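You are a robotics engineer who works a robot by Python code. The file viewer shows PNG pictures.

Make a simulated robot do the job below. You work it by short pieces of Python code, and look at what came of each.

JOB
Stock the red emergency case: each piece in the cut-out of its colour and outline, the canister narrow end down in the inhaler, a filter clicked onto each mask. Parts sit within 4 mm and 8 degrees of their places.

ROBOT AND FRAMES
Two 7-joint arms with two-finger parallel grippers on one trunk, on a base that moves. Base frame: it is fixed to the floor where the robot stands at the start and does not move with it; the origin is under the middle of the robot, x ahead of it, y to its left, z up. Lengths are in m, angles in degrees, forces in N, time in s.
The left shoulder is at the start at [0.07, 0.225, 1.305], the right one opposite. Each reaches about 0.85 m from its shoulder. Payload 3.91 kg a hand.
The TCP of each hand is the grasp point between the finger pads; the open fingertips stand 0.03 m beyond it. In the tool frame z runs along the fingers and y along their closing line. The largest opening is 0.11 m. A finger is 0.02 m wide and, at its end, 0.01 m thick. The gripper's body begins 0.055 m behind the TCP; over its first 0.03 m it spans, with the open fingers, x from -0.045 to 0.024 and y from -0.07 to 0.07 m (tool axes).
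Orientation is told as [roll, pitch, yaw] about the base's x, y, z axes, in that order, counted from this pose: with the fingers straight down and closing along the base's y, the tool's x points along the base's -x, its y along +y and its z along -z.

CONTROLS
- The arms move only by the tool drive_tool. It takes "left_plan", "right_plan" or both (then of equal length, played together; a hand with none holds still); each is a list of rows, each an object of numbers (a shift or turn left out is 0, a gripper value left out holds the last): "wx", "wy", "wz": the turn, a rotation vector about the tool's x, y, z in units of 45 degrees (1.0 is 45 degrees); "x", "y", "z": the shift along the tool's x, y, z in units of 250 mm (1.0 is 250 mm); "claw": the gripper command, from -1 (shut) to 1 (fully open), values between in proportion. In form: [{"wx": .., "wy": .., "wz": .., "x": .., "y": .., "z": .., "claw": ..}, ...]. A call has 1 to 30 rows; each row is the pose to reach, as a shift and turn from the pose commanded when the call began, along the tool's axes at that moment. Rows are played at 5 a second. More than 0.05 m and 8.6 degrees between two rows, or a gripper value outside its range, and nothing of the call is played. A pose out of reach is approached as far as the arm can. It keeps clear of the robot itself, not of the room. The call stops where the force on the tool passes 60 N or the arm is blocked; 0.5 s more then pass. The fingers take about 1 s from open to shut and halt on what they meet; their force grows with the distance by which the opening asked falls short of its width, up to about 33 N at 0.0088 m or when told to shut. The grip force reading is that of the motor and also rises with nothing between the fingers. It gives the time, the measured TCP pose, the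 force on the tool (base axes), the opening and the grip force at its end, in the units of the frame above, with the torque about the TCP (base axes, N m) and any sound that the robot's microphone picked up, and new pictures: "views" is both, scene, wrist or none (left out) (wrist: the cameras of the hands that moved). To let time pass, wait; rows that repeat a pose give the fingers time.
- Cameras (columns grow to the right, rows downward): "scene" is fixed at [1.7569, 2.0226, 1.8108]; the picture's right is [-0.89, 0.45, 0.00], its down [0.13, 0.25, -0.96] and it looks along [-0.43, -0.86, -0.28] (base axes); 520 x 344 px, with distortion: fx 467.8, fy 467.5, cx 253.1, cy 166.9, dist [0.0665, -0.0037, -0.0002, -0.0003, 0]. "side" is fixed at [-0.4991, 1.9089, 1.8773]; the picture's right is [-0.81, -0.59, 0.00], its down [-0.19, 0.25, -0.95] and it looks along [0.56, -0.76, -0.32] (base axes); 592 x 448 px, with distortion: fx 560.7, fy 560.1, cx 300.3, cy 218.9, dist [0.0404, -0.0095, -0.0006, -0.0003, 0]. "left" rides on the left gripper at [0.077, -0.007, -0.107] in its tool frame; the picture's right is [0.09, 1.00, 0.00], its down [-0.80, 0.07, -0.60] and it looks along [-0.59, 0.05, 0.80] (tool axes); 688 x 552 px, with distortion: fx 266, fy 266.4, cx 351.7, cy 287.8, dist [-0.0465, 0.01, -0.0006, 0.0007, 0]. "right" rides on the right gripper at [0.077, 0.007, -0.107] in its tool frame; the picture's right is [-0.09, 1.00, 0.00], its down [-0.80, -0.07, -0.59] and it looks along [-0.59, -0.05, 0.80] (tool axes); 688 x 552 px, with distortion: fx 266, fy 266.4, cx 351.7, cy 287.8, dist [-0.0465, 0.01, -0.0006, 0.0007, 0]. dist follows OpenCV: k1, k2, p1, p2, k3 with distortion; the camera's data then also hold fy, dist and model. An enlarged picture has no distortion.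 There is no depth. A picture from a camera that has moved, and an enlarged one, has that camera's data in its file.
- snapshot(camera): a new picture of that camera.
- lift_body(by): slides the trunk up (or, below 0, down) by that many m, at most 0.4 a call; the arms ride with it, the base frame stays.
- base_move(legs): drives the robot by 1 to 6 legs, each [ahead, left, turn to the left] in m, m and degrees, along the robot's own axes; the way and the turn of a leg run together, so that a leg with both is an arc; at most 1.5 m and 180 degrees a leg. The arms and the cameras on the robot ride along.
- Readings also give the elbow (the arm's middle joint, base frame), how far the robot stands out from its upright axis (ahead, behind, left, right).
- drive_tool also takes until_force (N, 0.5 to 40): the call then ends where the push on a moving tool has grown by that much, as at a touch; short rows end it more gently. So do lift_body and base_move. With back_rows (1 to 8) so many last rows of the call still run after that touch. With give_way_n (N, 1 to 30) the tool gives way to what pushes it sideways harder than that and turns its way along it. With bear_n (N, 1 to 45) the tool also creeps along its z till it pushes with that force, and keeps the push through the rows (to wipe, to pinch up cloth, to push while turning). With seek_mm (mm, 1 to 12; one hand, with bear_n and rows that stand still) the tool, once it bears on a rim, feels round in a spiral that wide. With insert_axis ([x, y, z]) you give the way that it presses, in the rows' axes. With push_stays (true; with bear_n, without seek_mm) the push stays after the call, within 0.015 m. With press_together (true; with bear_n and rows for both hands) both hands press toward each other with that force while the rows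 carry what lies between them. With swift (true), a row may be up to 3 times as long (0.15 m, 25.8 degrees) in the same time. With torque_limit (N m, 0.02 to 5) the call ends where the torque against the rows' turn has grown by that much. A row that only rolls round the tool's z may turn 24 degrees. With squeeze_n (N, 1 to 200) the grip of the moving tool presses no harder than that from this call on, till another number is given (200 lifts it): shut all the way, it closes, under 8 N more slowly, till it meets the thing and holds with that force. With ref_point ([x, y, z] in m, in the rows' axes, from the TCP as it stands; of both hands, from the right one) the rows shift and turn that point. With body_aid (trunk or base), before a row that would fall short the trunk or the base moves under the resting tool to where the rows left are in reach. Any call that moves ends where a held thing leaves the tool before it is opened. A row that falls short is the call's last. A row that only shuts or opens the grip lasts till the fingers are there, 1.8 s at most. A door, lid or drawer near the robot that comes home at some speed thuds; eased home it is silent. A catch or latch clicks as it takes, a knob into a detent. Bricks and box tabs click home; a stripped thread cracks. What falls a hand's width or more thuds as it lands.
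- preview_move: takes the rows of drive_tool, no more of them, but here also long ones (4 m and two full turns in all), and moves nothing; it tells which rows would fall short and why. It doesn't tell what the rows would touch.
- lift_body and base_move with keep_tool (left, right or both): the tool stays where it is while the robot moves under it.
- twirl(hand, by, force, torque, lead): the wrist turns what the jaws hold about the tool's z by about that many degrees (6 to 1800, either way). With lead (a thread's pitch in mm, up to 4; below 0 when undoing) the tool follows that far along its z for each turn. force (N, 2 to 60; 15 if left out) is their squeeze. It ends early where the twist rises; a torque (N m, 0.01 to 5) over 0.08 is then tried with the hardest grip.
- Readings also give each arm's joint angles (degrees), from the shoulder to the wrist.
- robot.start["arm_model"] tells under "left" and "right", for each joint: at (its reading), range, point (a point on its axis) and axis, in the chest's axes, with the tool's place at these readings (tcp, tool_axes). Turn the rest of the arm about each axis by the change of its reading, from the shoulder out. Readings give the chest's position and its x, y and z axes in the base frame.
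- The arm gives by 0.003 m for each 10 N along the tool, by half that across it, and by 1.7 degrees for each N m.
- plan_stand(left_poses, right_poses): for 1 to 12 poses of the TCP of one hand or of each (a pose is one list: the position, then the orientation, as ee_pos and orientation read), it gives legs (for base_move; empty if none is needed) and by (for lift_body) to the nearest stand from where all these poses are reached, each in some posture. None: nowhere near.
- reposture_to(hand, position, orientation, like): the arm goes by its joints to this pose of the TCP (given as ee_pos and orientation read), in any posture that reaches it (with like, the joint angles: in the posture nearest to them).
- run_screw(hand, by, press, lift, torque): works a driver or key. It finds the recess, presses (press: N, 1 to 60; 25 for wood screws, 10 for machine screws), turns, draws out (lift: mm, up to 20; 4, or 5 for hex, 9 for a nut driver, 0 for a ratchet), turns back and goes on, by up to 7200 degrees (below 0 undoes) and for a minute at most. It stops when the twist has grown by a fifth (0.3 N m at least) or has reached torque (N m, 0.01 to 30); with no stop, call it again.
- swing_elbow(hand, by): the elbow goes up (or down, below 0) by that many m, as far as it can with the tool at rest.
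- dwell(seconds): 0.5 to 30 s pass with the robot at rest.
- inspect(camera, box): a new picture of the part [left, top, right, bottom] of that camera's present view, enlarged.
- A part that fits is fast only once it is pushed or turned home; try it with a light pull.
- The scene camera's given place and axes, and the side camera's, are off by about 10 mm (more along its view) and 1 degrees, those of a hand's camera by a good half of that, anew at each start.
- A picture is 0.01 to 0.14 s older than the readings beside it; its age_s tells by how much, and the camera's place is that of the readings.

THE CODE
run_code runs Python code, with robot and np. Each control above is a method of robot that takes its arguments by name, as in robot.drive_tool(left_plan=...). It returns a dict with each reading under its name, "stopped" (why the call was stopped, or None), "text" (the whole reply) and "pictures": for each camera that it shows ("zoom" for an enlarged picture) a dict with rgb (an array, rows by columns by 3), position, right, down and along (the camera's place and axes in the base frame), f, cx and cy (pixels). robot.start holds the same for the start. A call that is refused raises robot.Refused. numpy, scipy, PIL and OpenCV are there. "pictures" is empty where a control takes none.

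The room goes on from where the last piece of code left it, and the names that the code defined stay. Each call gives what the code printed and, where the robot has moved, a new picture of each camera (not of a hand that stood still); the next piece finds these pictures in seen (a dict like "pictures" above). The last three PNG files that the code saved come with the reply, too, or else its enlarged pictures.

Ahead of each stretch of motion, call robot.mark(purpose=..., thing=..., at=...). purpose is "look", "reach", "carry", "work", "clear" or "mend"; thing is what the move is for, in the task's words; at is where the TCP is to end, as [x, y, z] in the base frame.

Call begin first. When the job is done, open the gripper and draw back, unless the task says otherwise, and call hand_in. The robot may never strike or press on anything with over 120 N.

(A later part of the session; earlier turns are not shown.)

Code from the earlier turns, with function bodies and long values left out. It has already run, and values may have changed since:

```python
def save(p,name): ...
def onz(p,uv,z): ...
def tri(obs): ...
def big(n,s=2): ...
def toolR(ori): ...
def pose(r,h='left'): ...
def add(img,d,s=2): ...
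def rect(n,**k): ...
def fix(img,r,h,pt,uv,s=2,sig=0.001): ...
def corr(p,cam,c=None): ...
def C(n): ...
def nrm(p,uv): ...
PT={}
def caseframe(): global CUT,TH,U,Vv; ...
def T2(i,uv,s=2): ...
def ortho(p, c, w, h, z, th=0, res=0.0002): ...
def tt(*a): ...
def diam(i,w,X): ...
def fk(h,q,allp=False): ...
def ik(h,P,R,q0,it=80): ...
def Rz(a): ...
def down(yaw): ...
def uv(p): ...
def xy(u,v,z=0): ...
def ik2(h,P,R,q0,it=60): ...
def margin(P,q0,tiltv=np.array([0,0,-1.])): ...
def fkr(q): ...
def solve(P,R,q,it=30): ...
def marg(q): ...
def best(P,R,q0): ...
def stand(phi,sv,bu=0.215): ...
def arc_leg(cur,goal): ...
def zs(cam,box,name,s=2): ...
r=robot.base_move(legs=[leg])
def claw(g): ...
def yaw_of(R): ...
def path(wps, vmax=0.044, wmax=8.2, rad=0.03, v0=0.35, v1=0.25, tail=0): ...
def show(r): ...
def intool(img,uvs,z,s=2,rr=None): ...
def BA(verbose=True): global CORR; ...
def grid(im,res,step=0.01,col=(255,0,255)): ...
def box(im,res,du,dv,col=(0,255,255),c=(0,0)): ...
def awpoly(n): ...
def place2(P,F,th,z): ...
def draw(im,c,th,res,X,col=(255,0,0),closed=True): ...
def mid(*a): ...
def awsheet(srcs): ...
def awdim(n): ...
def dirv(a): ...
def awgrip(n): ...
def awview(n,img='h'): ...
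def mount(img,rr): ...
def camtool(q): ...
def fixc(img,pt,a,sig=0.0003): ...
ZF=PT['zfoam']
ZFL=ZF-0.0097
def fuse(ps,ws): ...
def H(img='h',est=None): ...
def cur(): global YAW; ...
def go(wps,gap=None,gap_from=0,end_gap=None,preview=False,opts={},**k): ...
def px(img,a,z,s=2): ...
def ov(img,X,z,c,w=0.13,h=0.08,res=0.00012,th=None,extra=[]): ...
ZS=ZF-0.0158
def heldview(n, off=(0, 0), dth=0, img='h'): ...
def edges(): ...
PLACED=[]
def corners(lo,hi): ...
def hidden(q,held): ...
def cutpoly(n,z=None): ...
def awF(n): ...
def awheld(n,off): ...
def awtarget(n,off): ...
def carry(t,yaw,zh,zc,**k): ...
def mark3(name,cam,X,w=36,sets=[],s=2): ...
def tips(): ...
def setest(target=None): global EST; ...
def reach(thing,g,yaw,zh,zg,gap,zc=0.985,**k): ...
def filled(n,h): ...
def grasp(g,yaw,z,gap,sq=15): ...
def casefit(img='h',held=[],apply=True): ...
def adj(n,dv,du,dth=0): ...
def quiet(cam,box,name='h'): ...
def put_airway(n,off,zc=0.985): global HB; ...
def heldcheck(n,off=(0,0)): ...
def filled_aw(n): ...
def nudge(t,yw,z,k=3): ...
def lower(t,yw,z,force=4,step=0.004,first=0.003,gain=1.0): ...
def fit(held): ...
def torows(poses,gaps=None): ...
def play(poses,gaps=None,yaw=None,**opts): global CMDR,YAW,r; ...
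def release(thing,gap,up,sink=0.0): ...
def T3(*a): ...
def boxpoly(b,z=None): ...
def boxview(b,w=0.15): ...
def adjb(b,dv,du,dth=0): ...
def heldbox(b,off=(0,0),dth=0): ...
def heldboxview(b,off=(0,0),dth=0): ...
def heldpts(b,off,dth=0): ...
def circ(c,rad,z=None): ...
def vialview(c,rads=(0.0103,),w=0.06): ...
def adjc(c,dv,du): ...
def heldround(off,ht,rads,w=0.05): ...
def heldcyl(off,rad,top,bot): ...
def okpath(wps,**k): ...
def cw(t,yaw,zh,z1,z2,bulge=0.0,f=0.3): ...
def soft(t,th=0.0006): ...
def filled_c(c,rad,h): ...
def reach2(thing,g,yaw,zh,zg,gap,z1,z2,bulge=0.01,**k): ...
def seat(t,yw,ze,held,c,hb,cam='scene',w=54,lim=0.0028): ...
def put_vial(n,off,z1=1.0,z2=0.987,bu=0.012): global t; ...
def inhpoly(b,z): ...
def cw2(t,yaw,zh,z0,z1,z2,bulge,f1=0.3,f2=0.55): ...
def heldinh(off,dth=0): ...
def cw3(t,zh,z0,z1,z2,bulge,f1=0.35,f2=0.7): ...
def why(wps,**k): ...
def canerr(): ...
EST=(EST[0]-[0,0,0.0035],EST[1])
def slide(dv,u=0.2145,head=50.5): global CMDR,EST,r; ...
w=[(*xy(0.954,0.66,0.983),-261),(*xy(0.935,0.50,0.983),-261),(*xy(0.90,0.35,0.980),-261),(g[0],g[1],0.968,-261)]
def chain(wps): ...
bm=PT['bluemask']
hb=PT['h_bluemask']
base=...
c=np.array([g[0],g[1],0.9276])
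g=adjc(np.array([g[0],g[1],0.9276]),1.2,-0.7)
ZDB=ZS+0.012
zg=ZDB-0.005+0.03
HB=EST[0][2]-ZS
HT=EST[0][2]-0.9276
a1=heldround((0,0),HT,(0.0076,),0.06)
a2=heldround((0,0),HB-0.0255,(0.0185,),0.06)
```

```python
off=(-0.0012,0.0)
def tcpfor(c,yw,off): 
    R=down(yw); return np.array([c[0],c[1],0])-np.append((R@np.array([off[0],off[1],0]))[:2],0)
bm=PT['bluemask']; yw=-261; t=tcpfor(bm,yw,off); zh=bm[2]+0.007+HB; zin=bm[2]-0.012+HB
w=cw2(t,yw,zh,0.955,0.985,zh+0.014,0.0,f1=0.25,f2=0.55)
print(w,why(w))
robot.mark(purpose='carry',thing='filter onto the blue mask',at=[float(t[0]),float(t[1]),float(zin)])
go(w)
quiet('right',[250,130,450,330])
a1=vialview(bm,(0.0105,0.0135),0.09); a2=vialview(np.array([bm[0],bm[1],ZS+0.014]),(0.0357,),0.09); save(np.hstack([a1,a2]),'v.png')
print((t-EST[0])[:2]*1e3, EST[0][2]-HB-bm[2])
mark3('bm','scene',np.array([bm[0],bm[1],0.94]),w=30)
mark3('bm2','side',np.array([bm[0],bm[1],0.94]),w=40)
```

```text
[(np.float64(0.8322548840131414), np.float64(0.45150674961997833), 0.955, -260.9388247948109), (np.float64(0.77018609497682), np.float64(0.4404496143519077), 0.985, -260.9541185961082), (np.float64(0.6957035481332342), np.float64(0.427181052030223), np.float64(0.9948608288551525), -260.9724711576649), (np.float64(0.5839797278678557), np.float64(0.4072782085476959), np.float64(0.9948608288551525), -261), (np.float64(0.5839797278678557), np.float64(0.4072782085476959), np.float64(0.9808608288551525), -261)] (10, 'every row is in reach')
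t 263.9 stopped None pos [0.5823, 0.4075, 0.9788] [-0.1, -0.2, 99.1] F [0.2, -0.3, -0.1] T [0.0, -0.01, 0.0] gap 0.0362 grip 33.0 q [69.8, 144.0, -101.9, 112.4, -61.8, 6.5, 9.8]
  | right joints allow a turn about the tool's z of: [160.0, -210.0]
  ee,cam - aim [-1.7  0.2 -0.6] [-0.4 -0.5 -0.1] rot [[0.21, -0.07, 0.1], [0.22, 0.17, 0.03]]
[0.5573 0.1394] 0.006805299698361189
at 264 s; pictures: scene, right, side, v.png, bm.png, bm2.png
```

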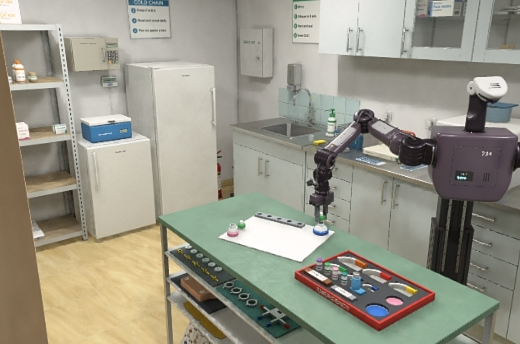

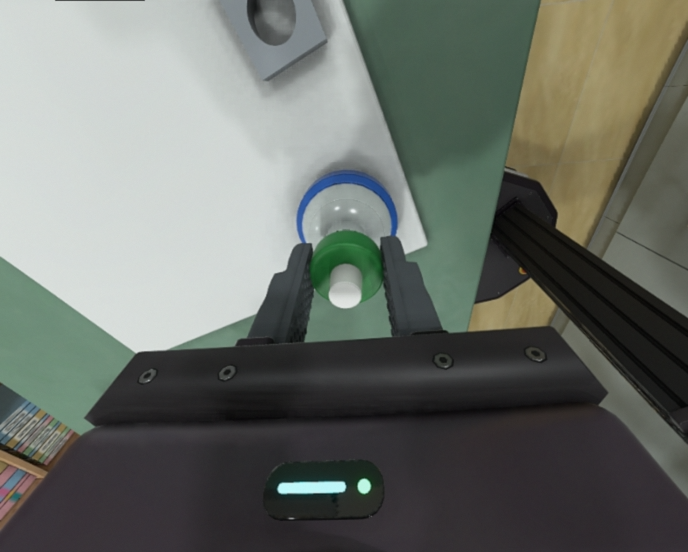

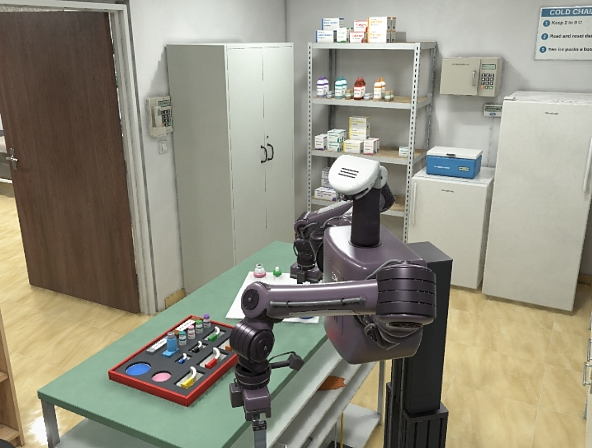

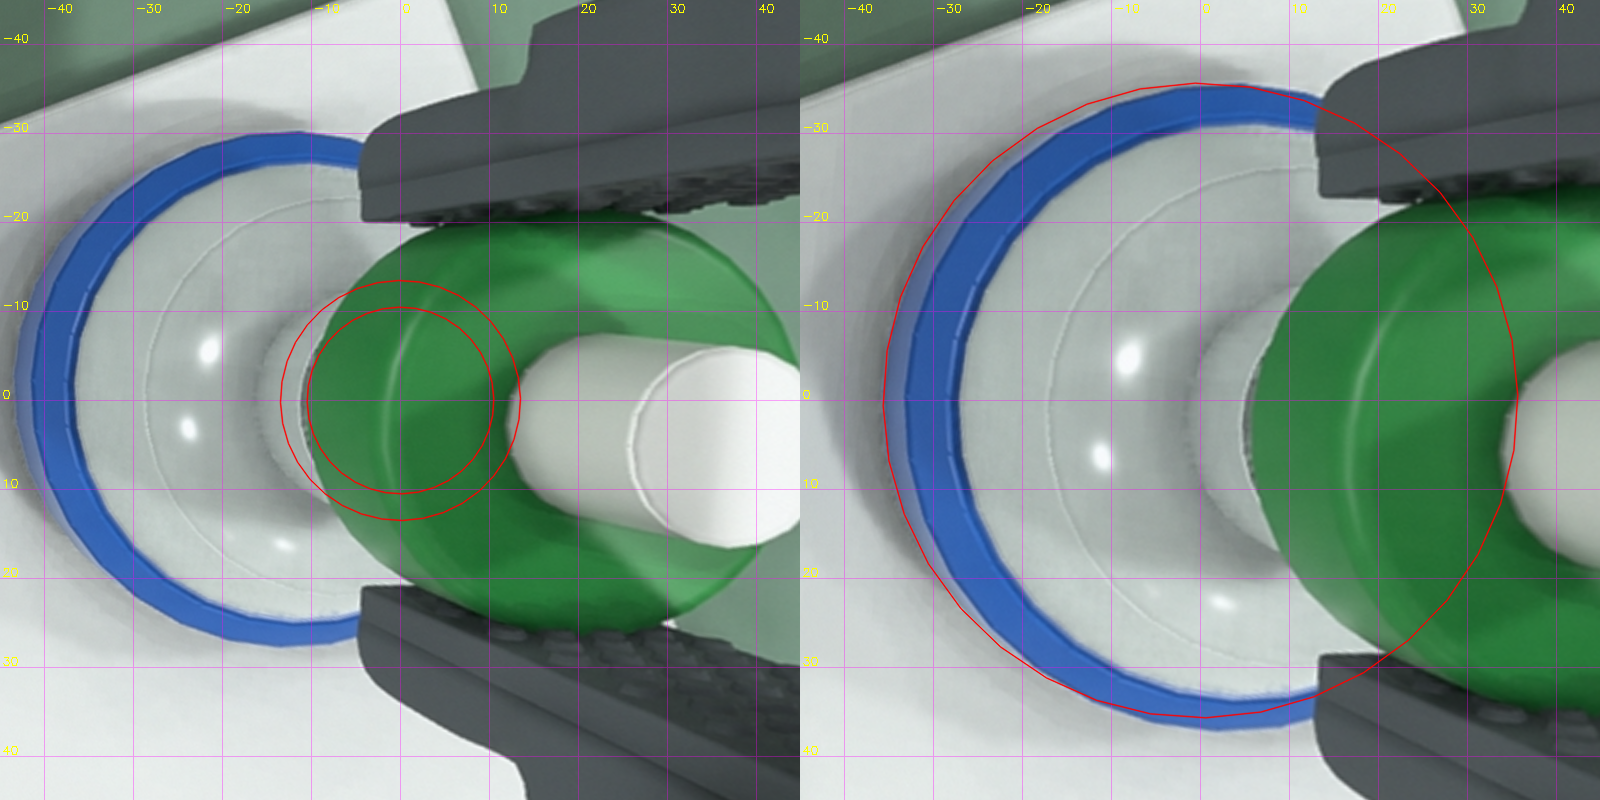

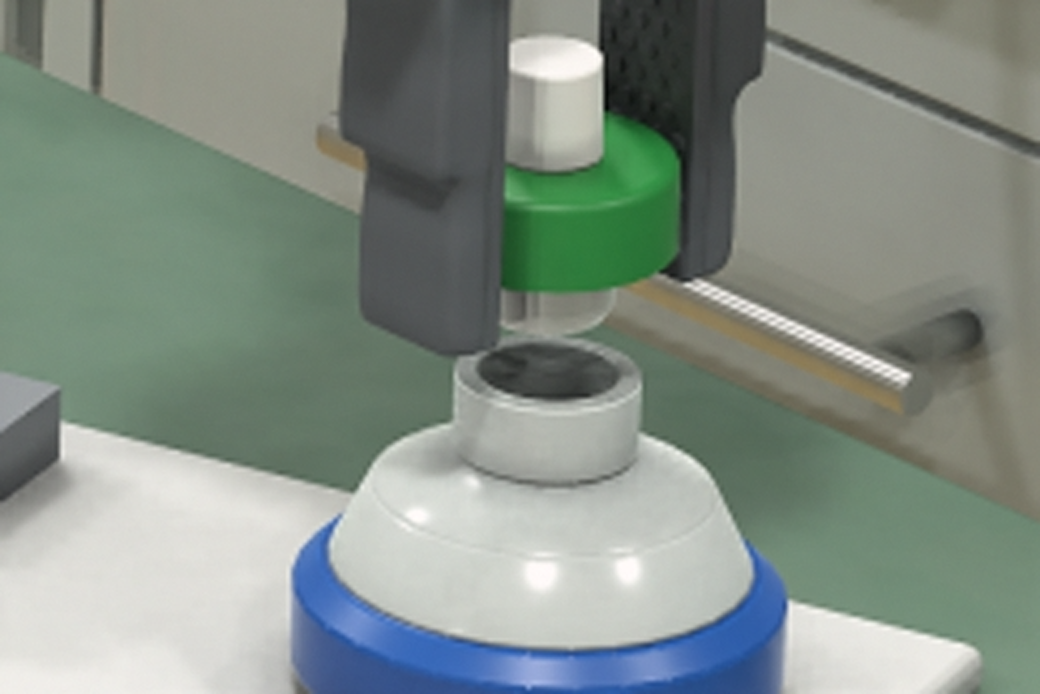

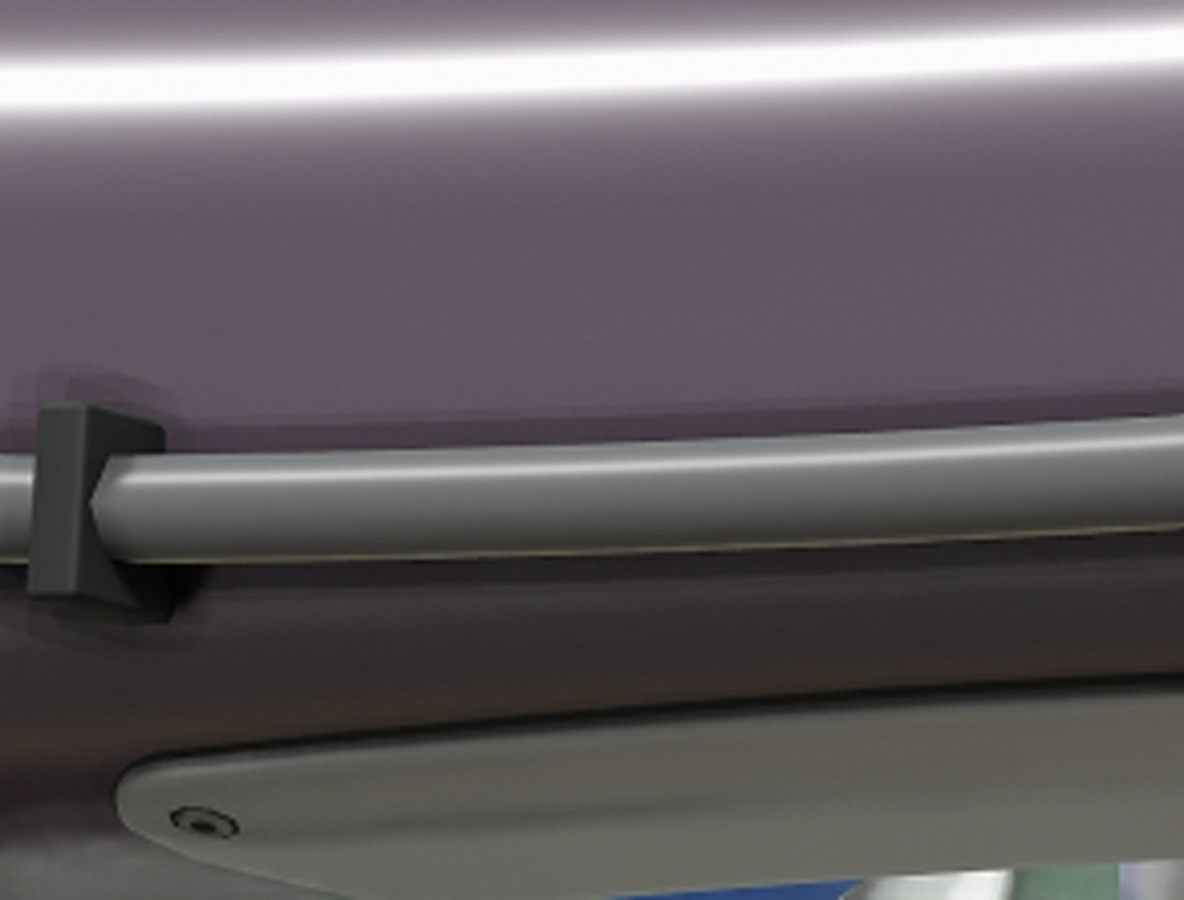

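```python
p=EST[0].copy(); tt=adjc(p,0.6,0.7)
robot.mark(purpose='work',thing='click the filter onto the blue mask',at=[float(tt[0]),float(tt[1]),float(zin)])
lower(tt,yw,zin-0.002,force=4,step=0.003,first=0.004)
print(r['text'][:400]); print('depth',(bm[2]-(EST[0][2]-HB))*1e3)
mark3('bm','scene',np.array([bm[0],bm[1],0.94]),w=30)
```

```text
t 266.1 stopped None pos [0.5839, 0.4096, 0.96] [-0.3, -0.3, 99.1] F [0.9, 0.2, 2.0] T [0.06, -0.16, -0.02] gap 0.0362 grip 32.8 q [71.0, 142.3, -105.5, 111.2, -58.9, 4.7, 9.6]
  | right joints allow a turn about the tool's z of: [170.0, -200.0] / heard: snap
  ee,cam - aim [-0.1  1.8  1.6] [ 1.3 -0.4  1.4] rot [[0.34, -0.25, 0.1], [0.24, -0.27, 0.07]]
t: 266.1
left_ee_pos: [0.1262, 1.2132, 1.1361]
left_orientation: [0.0, 0.1, 50.6]
left_contact_force: [-0.3, -0.7, 0.4]
left_torque: [-0.03, 0.03, -0.02]
left_finger_gap: 0.11
left_grasp_force: 0.0
left_joint angles: [-20.2, 128.3, 27.9, 128.0, -68.0, 28.9, 149.9]
left_elbow: [-0.1516, 1.1505, 1.4731]
right_ee_pos: [0.5839, 0.4096, 0.96]
right_orientation: [-0.3, -0.3, 99.1]
right_contact_force: [
depth 13.052719788295807
at 266 s; pictures: scene, right, side, bm.png
```

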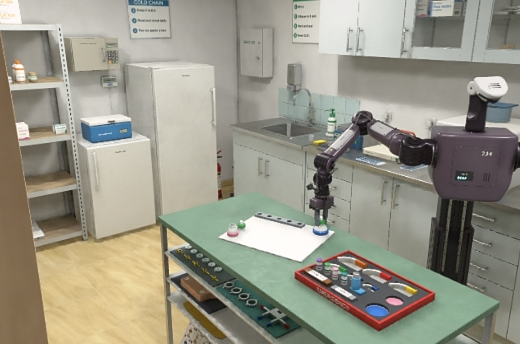

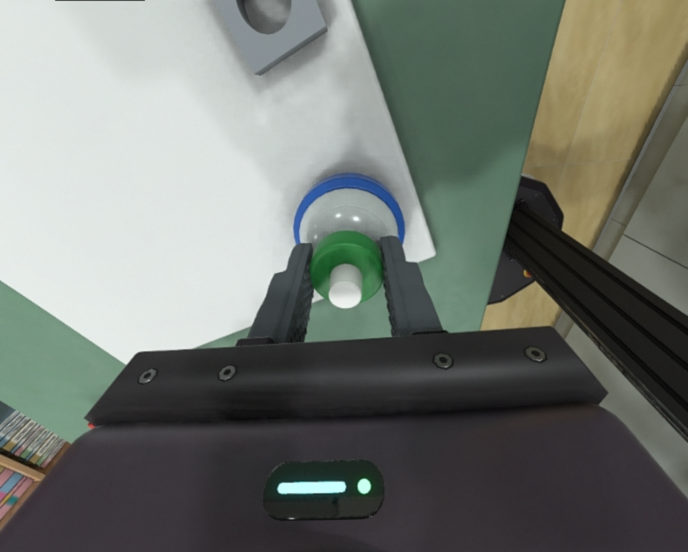

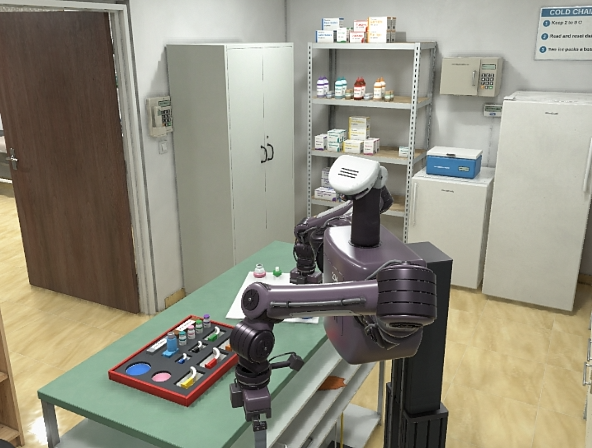

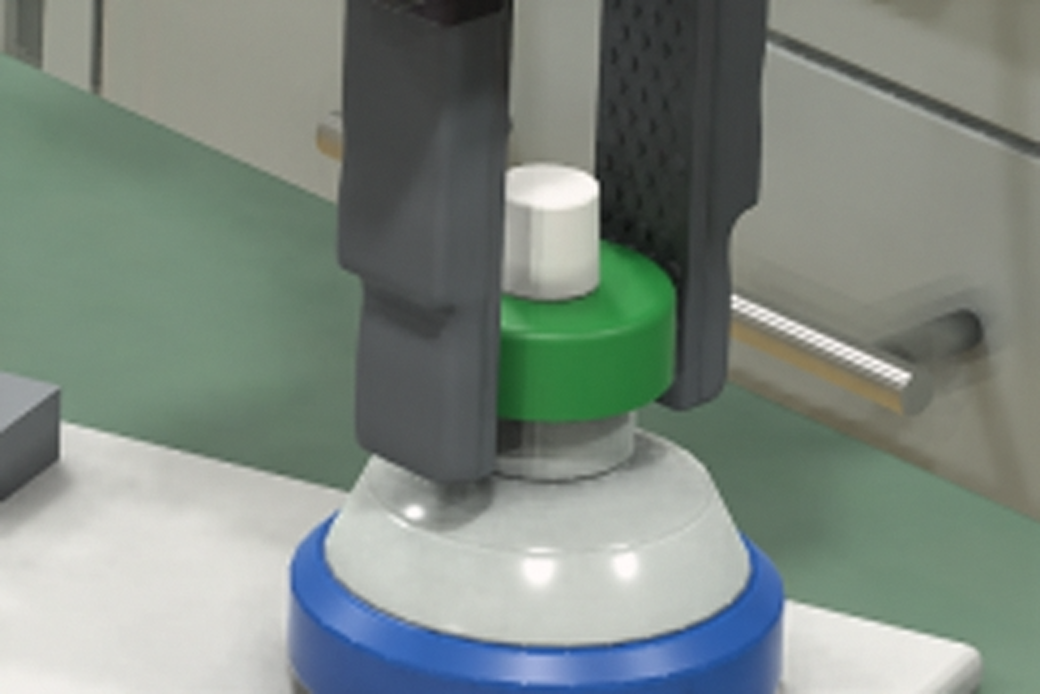

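```python
HBf=HB; HB=EST[0][2]-ZS; print(HB)
p=EST[0].copy(); e=p+[0,0,0.016]
robot.mark(purpose='work',thing='light pull on the filter to check the click',at=[float(a) for a in e])
play([(p+np.array([0,0,0.016*a]),down(yw)) for a in (0.15,0.45,0.8,1)],None,yw)
print(EST[0])
mark3('bm','scene',np.array([bm[0],bm[1],0.935]),w=44)
a1=heldround((0,0),HT,(0.0076,),0.09); a2=heldround((0,0),HB-0.016,(0.0357,),0.09); save(np.hstack([a1,a2]),'v.png')
```

```text
0.07394066391363951
t 267.2 stopped None pos [0.5843, 0.4105, 0.9732] [0.0, -0.2, 99.0] F [-0.5, -0.1, -0.5] T [0.01, 0.02, 0.0] gap 0.0362 grip 32.6 q [69.6, 143.3, -102.7, 112.2, -60.7, 6.1, 10.2]
  | right joints allow a turn about the tool's z of: [160.0, -210.0]
  ee,cam - aim [-0.2  2.4 -2.1] [-0.4  0.2 -1.1] rot [[0.2, 0.03, -0.0], [0.14, 0.02, -0.02]]
[0.5843 0.4088 0.9759]
at 267 s; pictures: scene, right, side, bm.png, v.png
```

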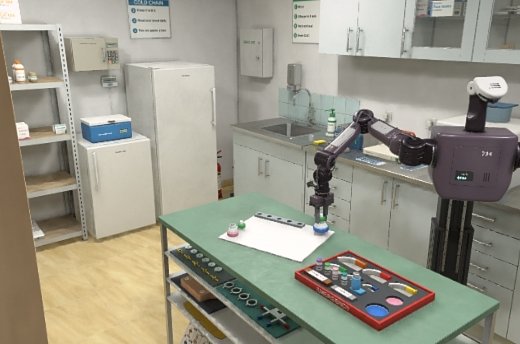

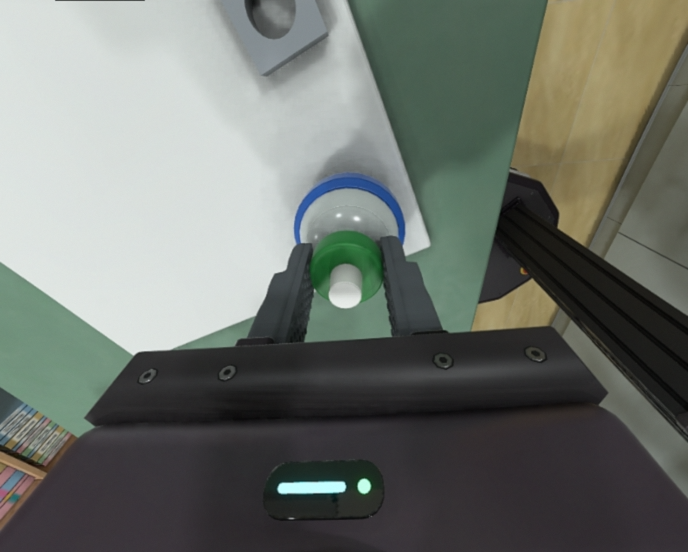

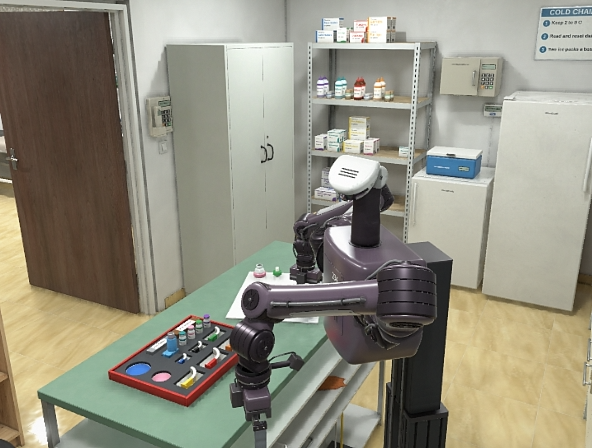

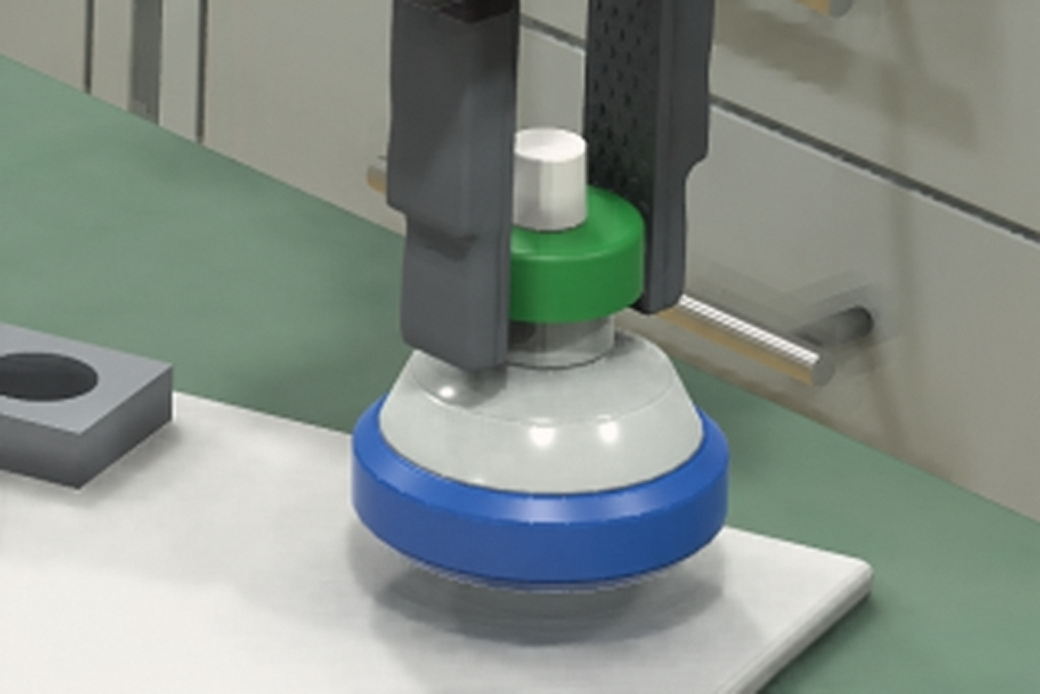

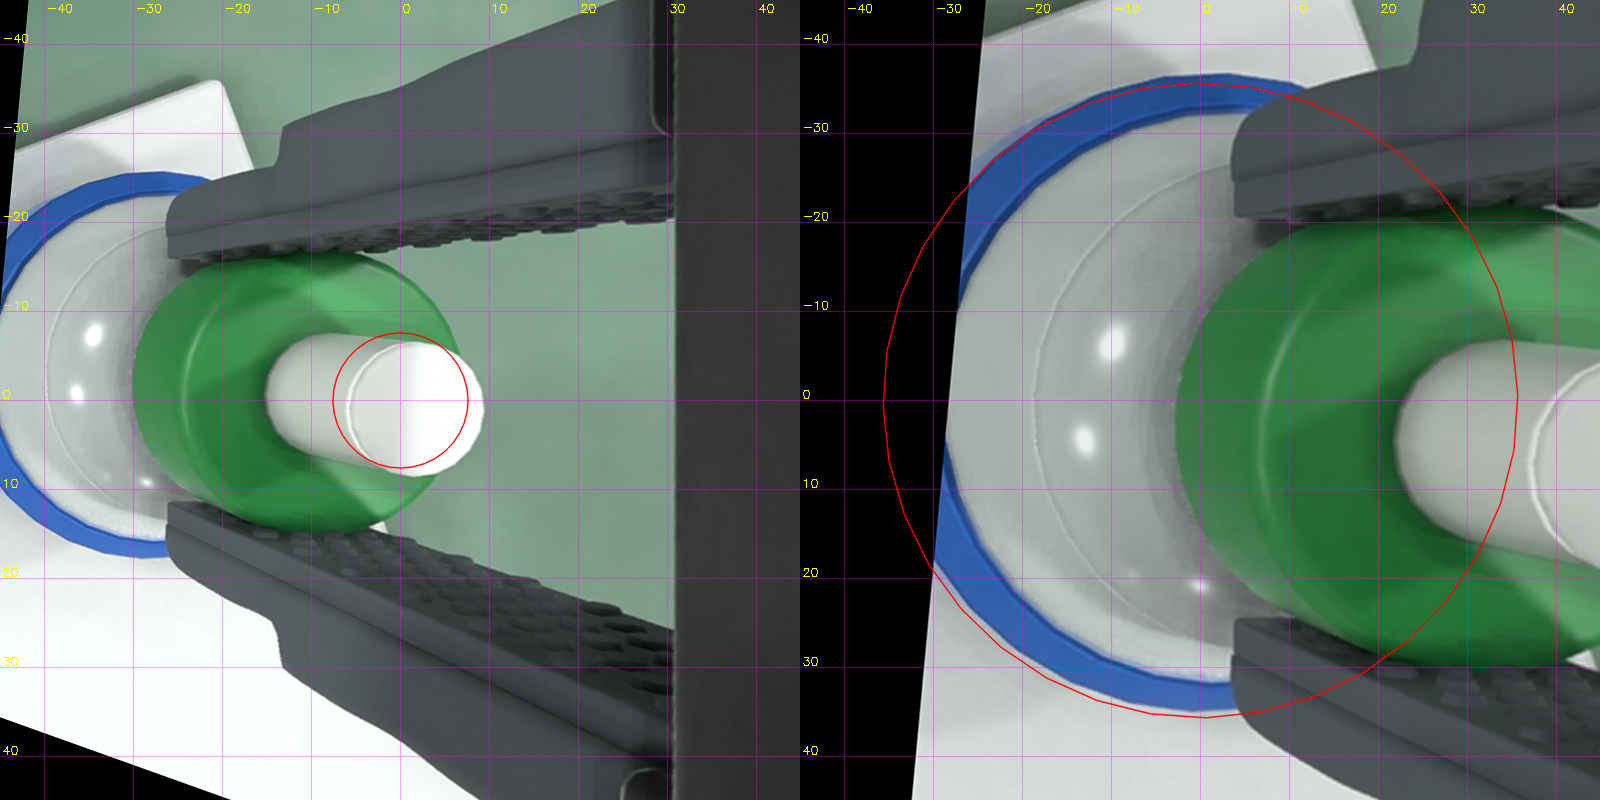

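```python
for X in PLACED:
    X=np.array(X); q=np.array([uv(a) for a in X]); print(q.min(0).round(3),q.max(0).round(3),X[:,2].max().round(4))
off=(-0.001,0.0007); hb=PT['h_bluemask']; t=tcpfor(hb,yw,off); ze=ZFL+HB; zh=ZF+0.007+HB
for z in (1.0,1.004,1.008,1.012):
    w=[(*xy(0.66,0.335,z-0.004),yw),(*xy(0.78,0.50,z),yw),(*xy(0.81,0.62,z),yw),(*xy(0.82,0.80,z),yw),(*xy(0.87,0.862,z),yw),(t[0],t[1],z-0.004,yw),(t[0],t[1],zh,yw)]
    print(z,z-HB,why(w,rad=0.04))
```

```text
[0.82  0.637] [0.84 0.64] 0.9118
[0.825 0.605] [0.834 0.637] 0.9118
[0.825 0.593] [0.836 0.605] 0.9118
[0.827 0.582] [0.84  0.596] 0.9118
[0.832 0.573] [0.846 0.587] 0.9118
[0.84  0.566] [0.854 0.58 ] 0.9118
[0.85  0.563] [0.863 0.574] 0.9118
[0.734 0.881] [0.755 0.884] 0.9131
[0.74  0.845] [0.75  0.881] 0.9131
[0.74  0.832] [0.751 0.845] 0.9131
[0.742 0.819] [0.756 0.835] 0.9131
[0.748 0.809] [0.763 0.825] 0.9131
[0.757 0.802] [0.772 0.816] 0.9131
[0.768 0.798] [0.783 0.81 ] 0.9131
[0.825 0.718] [0.842 0.721] 0.9091
[0.829 0.695] [0.837 0.718] 0.9091
[0.829 0.685] [0.838 0.695] 0.9091
[0.831 0.677] [0.841 0.688] 0.9091
[0.835 0.67 ] [0.846 0.681] 0.9091
[0.841 0.665] [0.852 0.676] 0.9091
[0.848 0.662] [0.859 0.672] 0.9091
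[0.733 0.659] [0.756 0.662] 0.9158
[0.739 0.615] [0.75  0.659] 0.9158
[0.739 0.598] [0.752 0.615] 0.9158
[0.741 0.583] [0.757 0.601] 0.9158
[0.748 0.571] [0.766 0.589] 0.9158
[0.759 0.562] [0.777 0.578] 0.9158
[0.773 0.557] [0.79  0.571] 0.9158
[0.732 0.771] [0.754 0.774] 0.9145
[0.738 0.731] [0.748 0.771] 0.9145
[0.738 0.716] [0.75  0.731] 0.9145
[0.74  0.702] [0.755 0.719] 0.9145
[0.747 0.691] [0.763 0.708] 0.9145
[0.756 0.683] [0.773 0.698] 0.9145
[0.769 0.678] [0.785 0.692] 0.9145
[0.827 0.788] [0.844 0.791] 0.9077
[0.832 0.769] [0.839 0.788] 0.9077
[0.832 0.761] [0.84  0.769] 0.9077
[0.833 0.754] [0.842 0.763] 0.9077
[0.836 0.748] [0.846 0.758] 0.9077
[0.841 0.744] [0.851 0.754] 0.9077
[0.848 0.741] [0.856 0.751] 0.9077
[0.935 0.553] [0.968 0.68 ] 0.918
[0.887 0.683] [0.911 0.707] 0.943
[0.886 0.641] [0.91  0.665] 0.943
[0.887 0.597] [0.911 0.621] 0.943
[0.887 0.555] [0.911 0.579] 0.943
[0.882 0.734] [0.915 0.785] 0.955
[0.883 0.733] [0.915 0.765] 0.9712
1.0 0.9260593360863605 (19, 'every row is in reach')
1.004 0.9300593360863605 (19, 'every row is in reach')
1.008 0.9340593360863605 (19, 'right hand would fall short: row 16, 17, 18, 19 (row 16: joint 1, 2 at its end (1 is at the shoulder); short by 0.009 m and 0.0 degrees; another posture of the arm reache')
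1.012 0.9380593360863605 (19, 'right hand would fall short: row 16, 17, 18, 19 (row 16: joint 1, 2 at its end (1 is at the shoulder); short by 0.01 m and 0.0 degrees; another posture of the arm reaches')
at 267 s; pictures: scene, side
```

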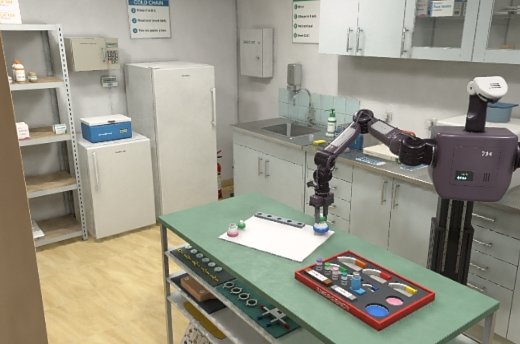

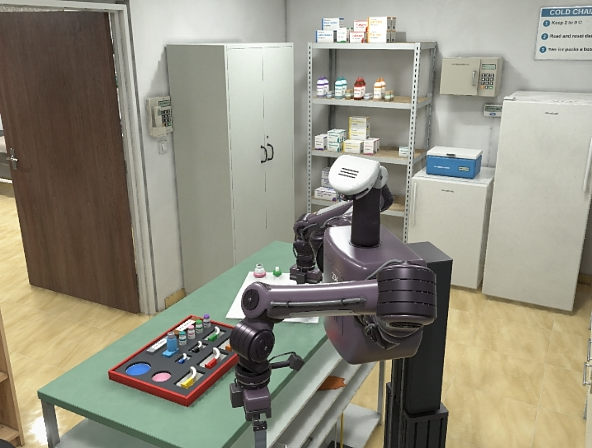

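```python
z=1.003
w=[(*xy(0.66,0.335,z-0.004),yw),(*xy(0.78,0.50,z),yw),(*xy(0.81,0.62,z),yw),(*xy(0.82,0.80,z),yw),(*xy(0.87,0.862,z),yw),(t[0],t[1],z-0.004,yw),(t[0],t[1],zh,yw)]
print(why(w,rad=0.04,vmax=0.034))
robot.mark(purpose='carry',thing='blue mask with its filter',at=[float(t[0]),float(t[1]),float(ze)])
go(w,rad=0.04,vmax=0.034)
def heldmask(rad):
    return np.vstack([heldcyl(off,rad,HB-0.018,HB),heldcyl(off,0.019,HT,HB-0.04)])
ok=fit([heldmask(0.0365)]); print(ok,'err',((t-EST[0])[:2]*1e3).round(1),'over foam',(EST[0][2]-HB-ZF)*1e3)
mark3('h','scene',hb,w=50,sets=[circ(hb,0.0388)]); mark3('h2','side',hb,w=60,sets=[circ(hb,0.0388)])
```

```text
(23, 'every row is in reach')
t 273.4 stopped None pos [0.7845, 1.004, 0.9818] [-0.1, -0.2, 99.0] F [-0.3, -0.3, -1.2] T [0.02, 0.0, 0.03] gap 0.0362 grip 32.5 q [94.5, 28.1, -122.5, 40.4, -71.8, 25.3, 56.9]
  | right joints allow a turn about the tool's z of: [130.0, -240.0]
  ee,cam - aim [-0.4  0.5 -0.3] [ 1.  -1.7 -1.2] rot [[0.21, -0.07, -0.0], [0.13, -0.07, 0.09]]
casefit n 148 shift mm [ 1.09 -1.41 -0.26] rot [0.08 0.34 0.25] bias -0.21 mad 0.34
True err [-1.4  1.9] over foam 6.191551652017457
at 273 s; pictures: scene, right, side, h.png, h2.png
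```

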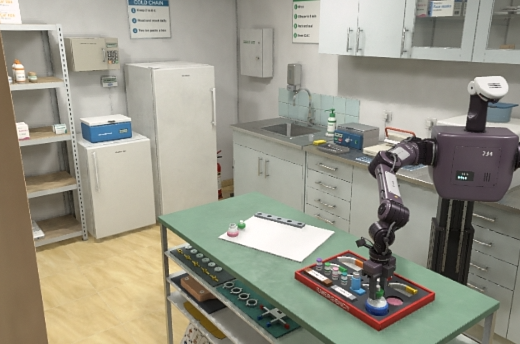

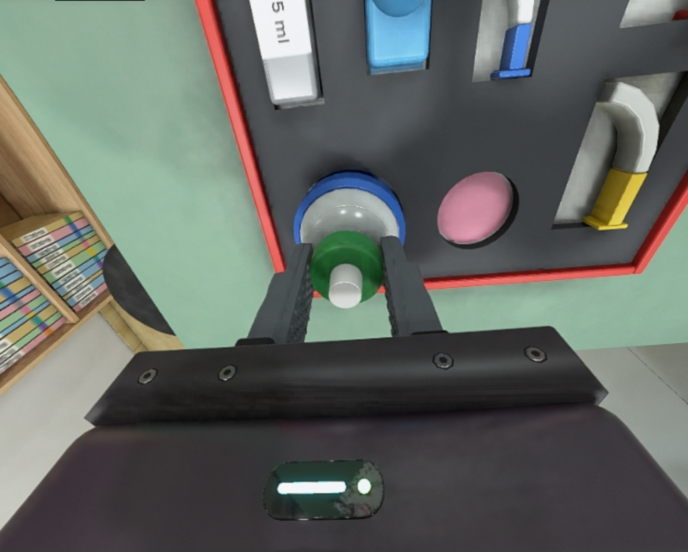

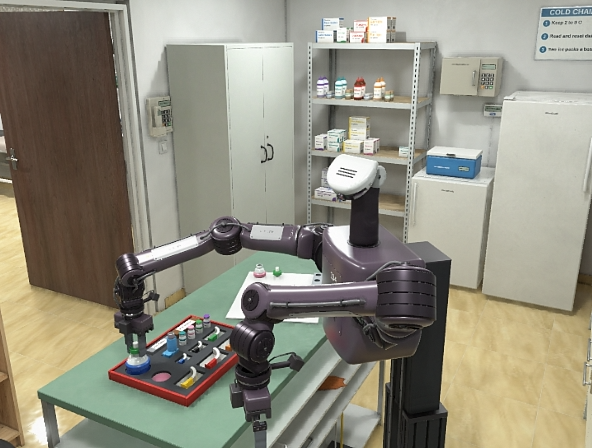

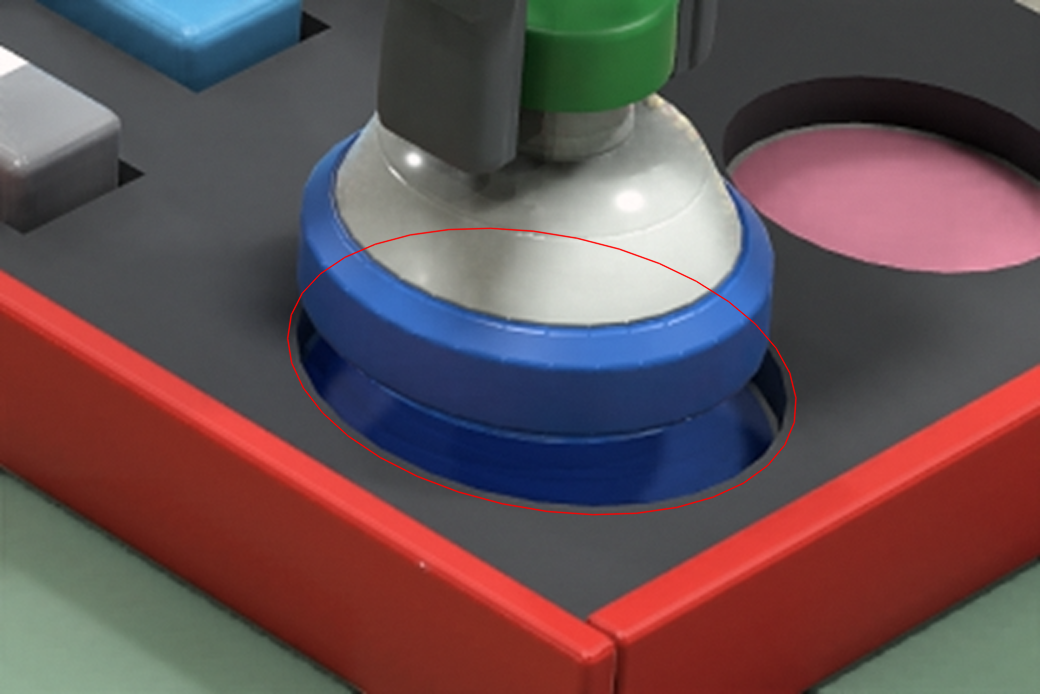

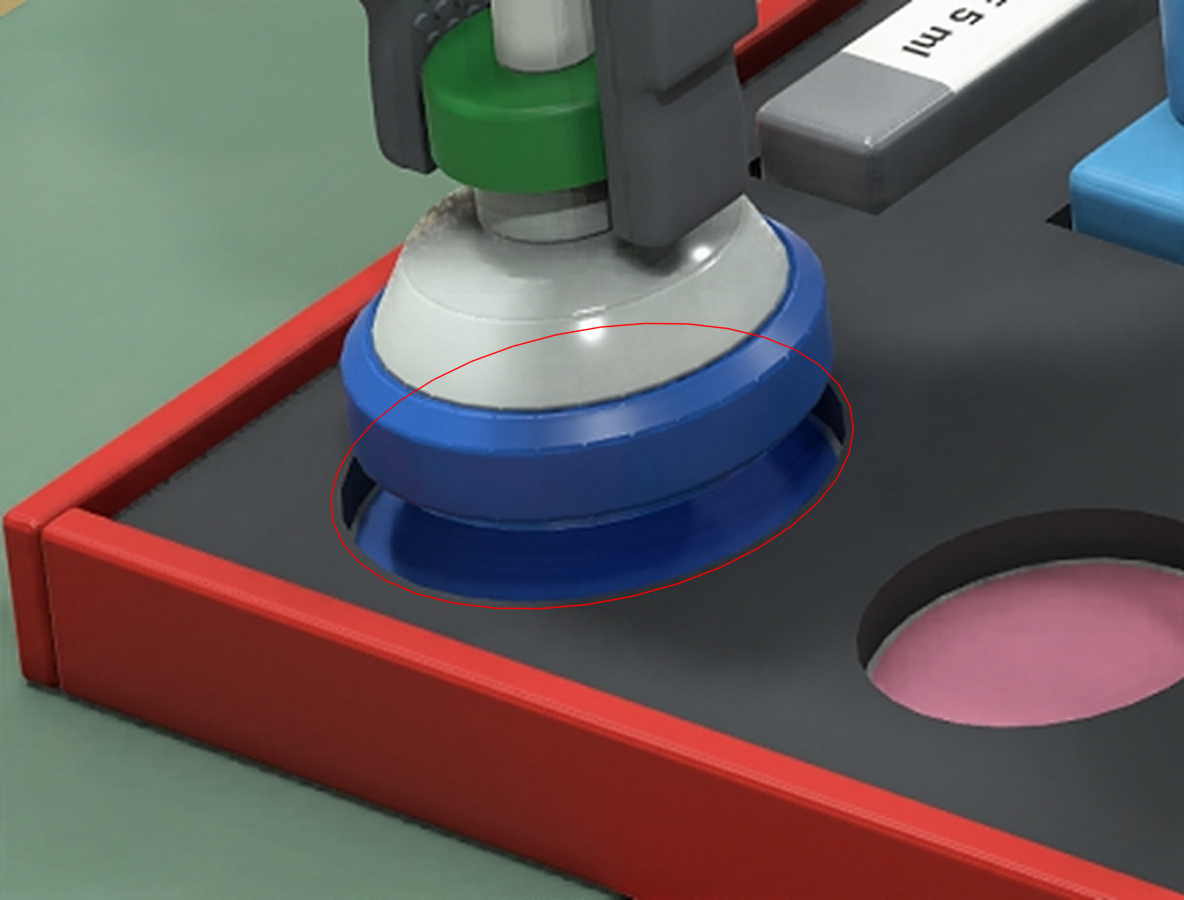

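```python
lower(EST[0]+np.array([-0.0007,0.0014,0]),yw,ze+0.0002,first=0.004)
ok=fit([heldmask(0.0365)]); print(ok,'err',((t-EST[0])[:2]*1e3).round(1),'over floor',(EST[0][2]-HB-ZFL)*1e3)
mark3('h','scene',hb,w=50); mark3('h2','side',hb,w=60)
```

```text
t 275.1 stopped None pos [0.7833, 1.0048, 0.9664] [-0.1, -0.2, 99.0] F [0.3, -0.1, -1.5] T [0.0, 0.0, -0.02] gap 0.0362 grip 33.2 q [92.4, 27.2, -122.5, 38.6, -70.5, 25.4, 56.9]
  | right joints allow a turn about the tool's z of: [130.0, -240.0]
  ee,cam - aim [-2.3  1.8  0.8] [-0.8  1.1  0.9] rot [[0.21, -0.07, -0.0], [0.27, 0.02, -0.02]]
casefit n 123 shift mm [ 1.29 -0.99  1.23] rot [0.02 0.04 0.19] bias -0.36 mad 0.25
True err [-1.1  0.6] over floor 1.9498452536931277
at 275 s; pictures: scene, right, side, h.png, h2.png
```

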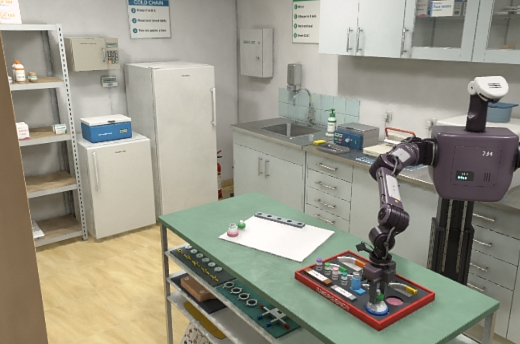

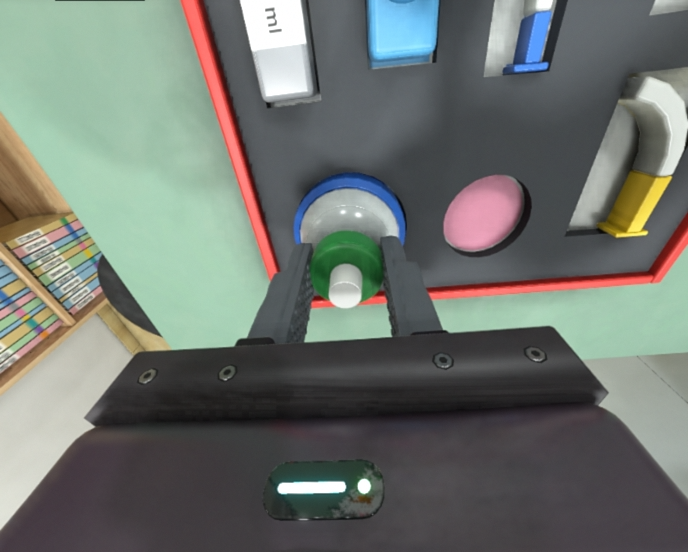

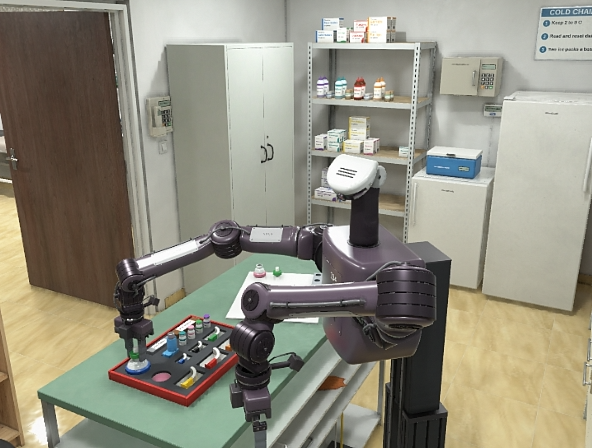

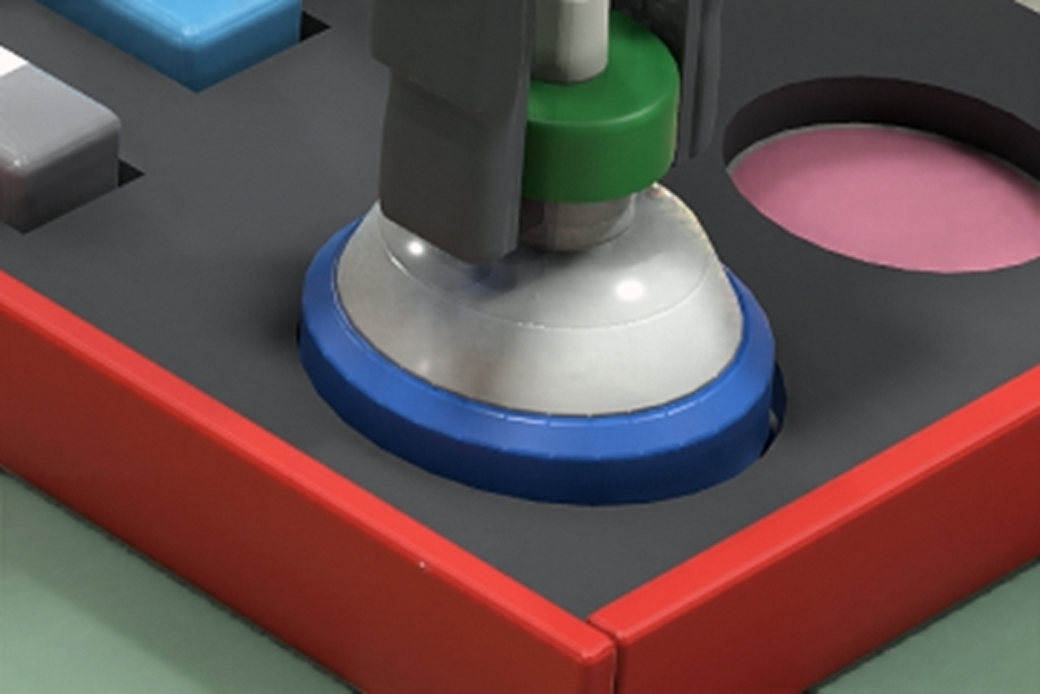

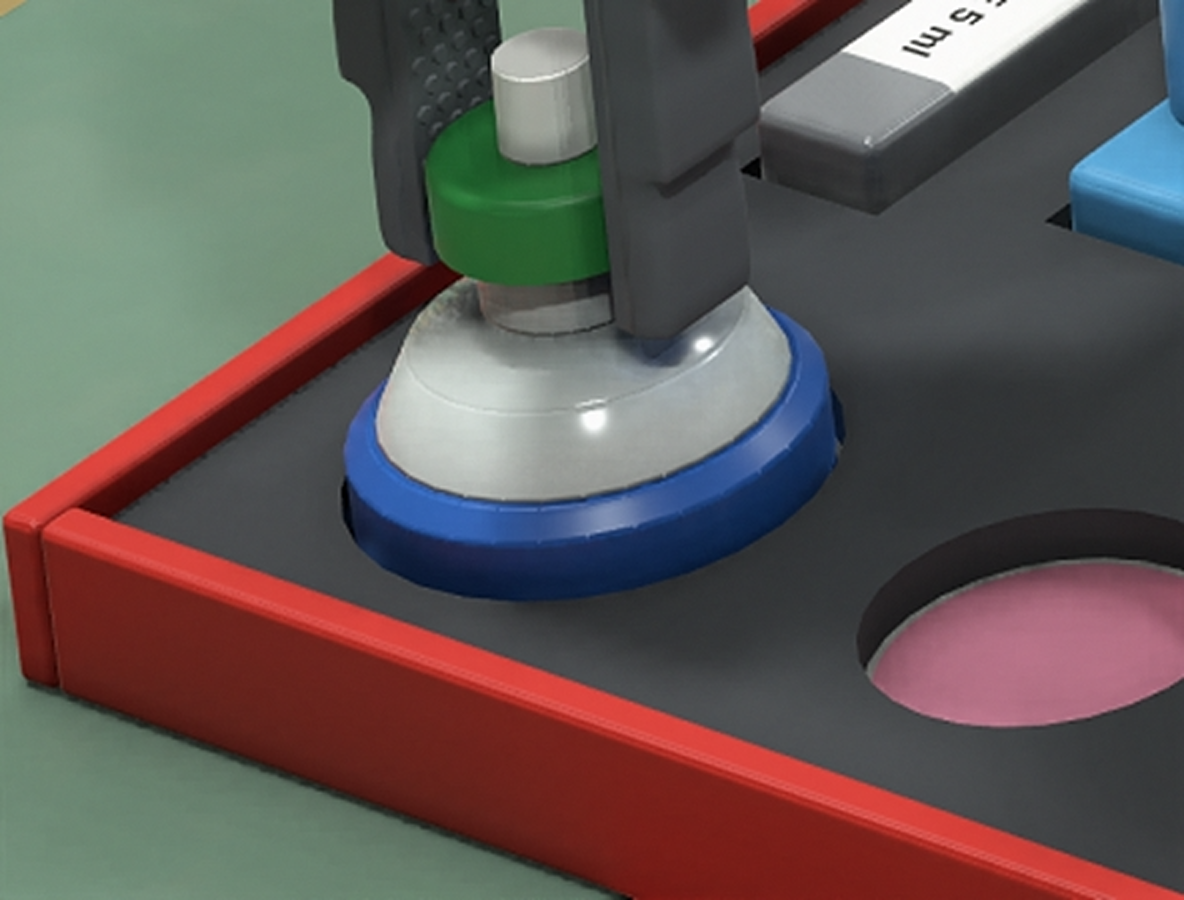

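```python
release('blue mask with its filter',0.056,0.056,sink=0.0018)
print(EST[0],uv(EST[0]))
mark3('h','scene',hb+np.array([0,0,0.025]),w=60)
fa=PT['filterA']; pm=PT['pinkmask']
mark3('fa','scene',(fa+pm)/2-np.array([0,0,0.02]),w=44,sets=[circ(fa,0.0076),circ(pm,0.0135)])
mark3('fa2','side',(fa+pm)/2-np.array([0,0,0.02]),w=50,sets=[circ(fa,0.0076),circ(pm,0.0135)])
```

```text
t 277.4 stopped None pos [0.7835, 1.0048, 1.021] [0.0, -0.1, 99.0] F [-0.1, 0.4, 0.1] T [0.0, -0.02, 0.0] gap 0.0558 grip 0.0 q [98.6, 28.6, -121.6, 41.6, -76.5, 25.4, 55.5]
  | right joints allow a turn about the tool's z of: [120.0, -240.0]
  ee,cam - aim [-2.5  2.  -0.6] [-0.4  0.8 -0.6] rot [[0.05, 0.02, 0.0], [0.01, -0.03, 0.06]]
[0.7852 1.0036 1.0227] [0.9325 0.8684]
at 277 s; pictures: scene, right, side, h.png, fa.png, fa2.png
```

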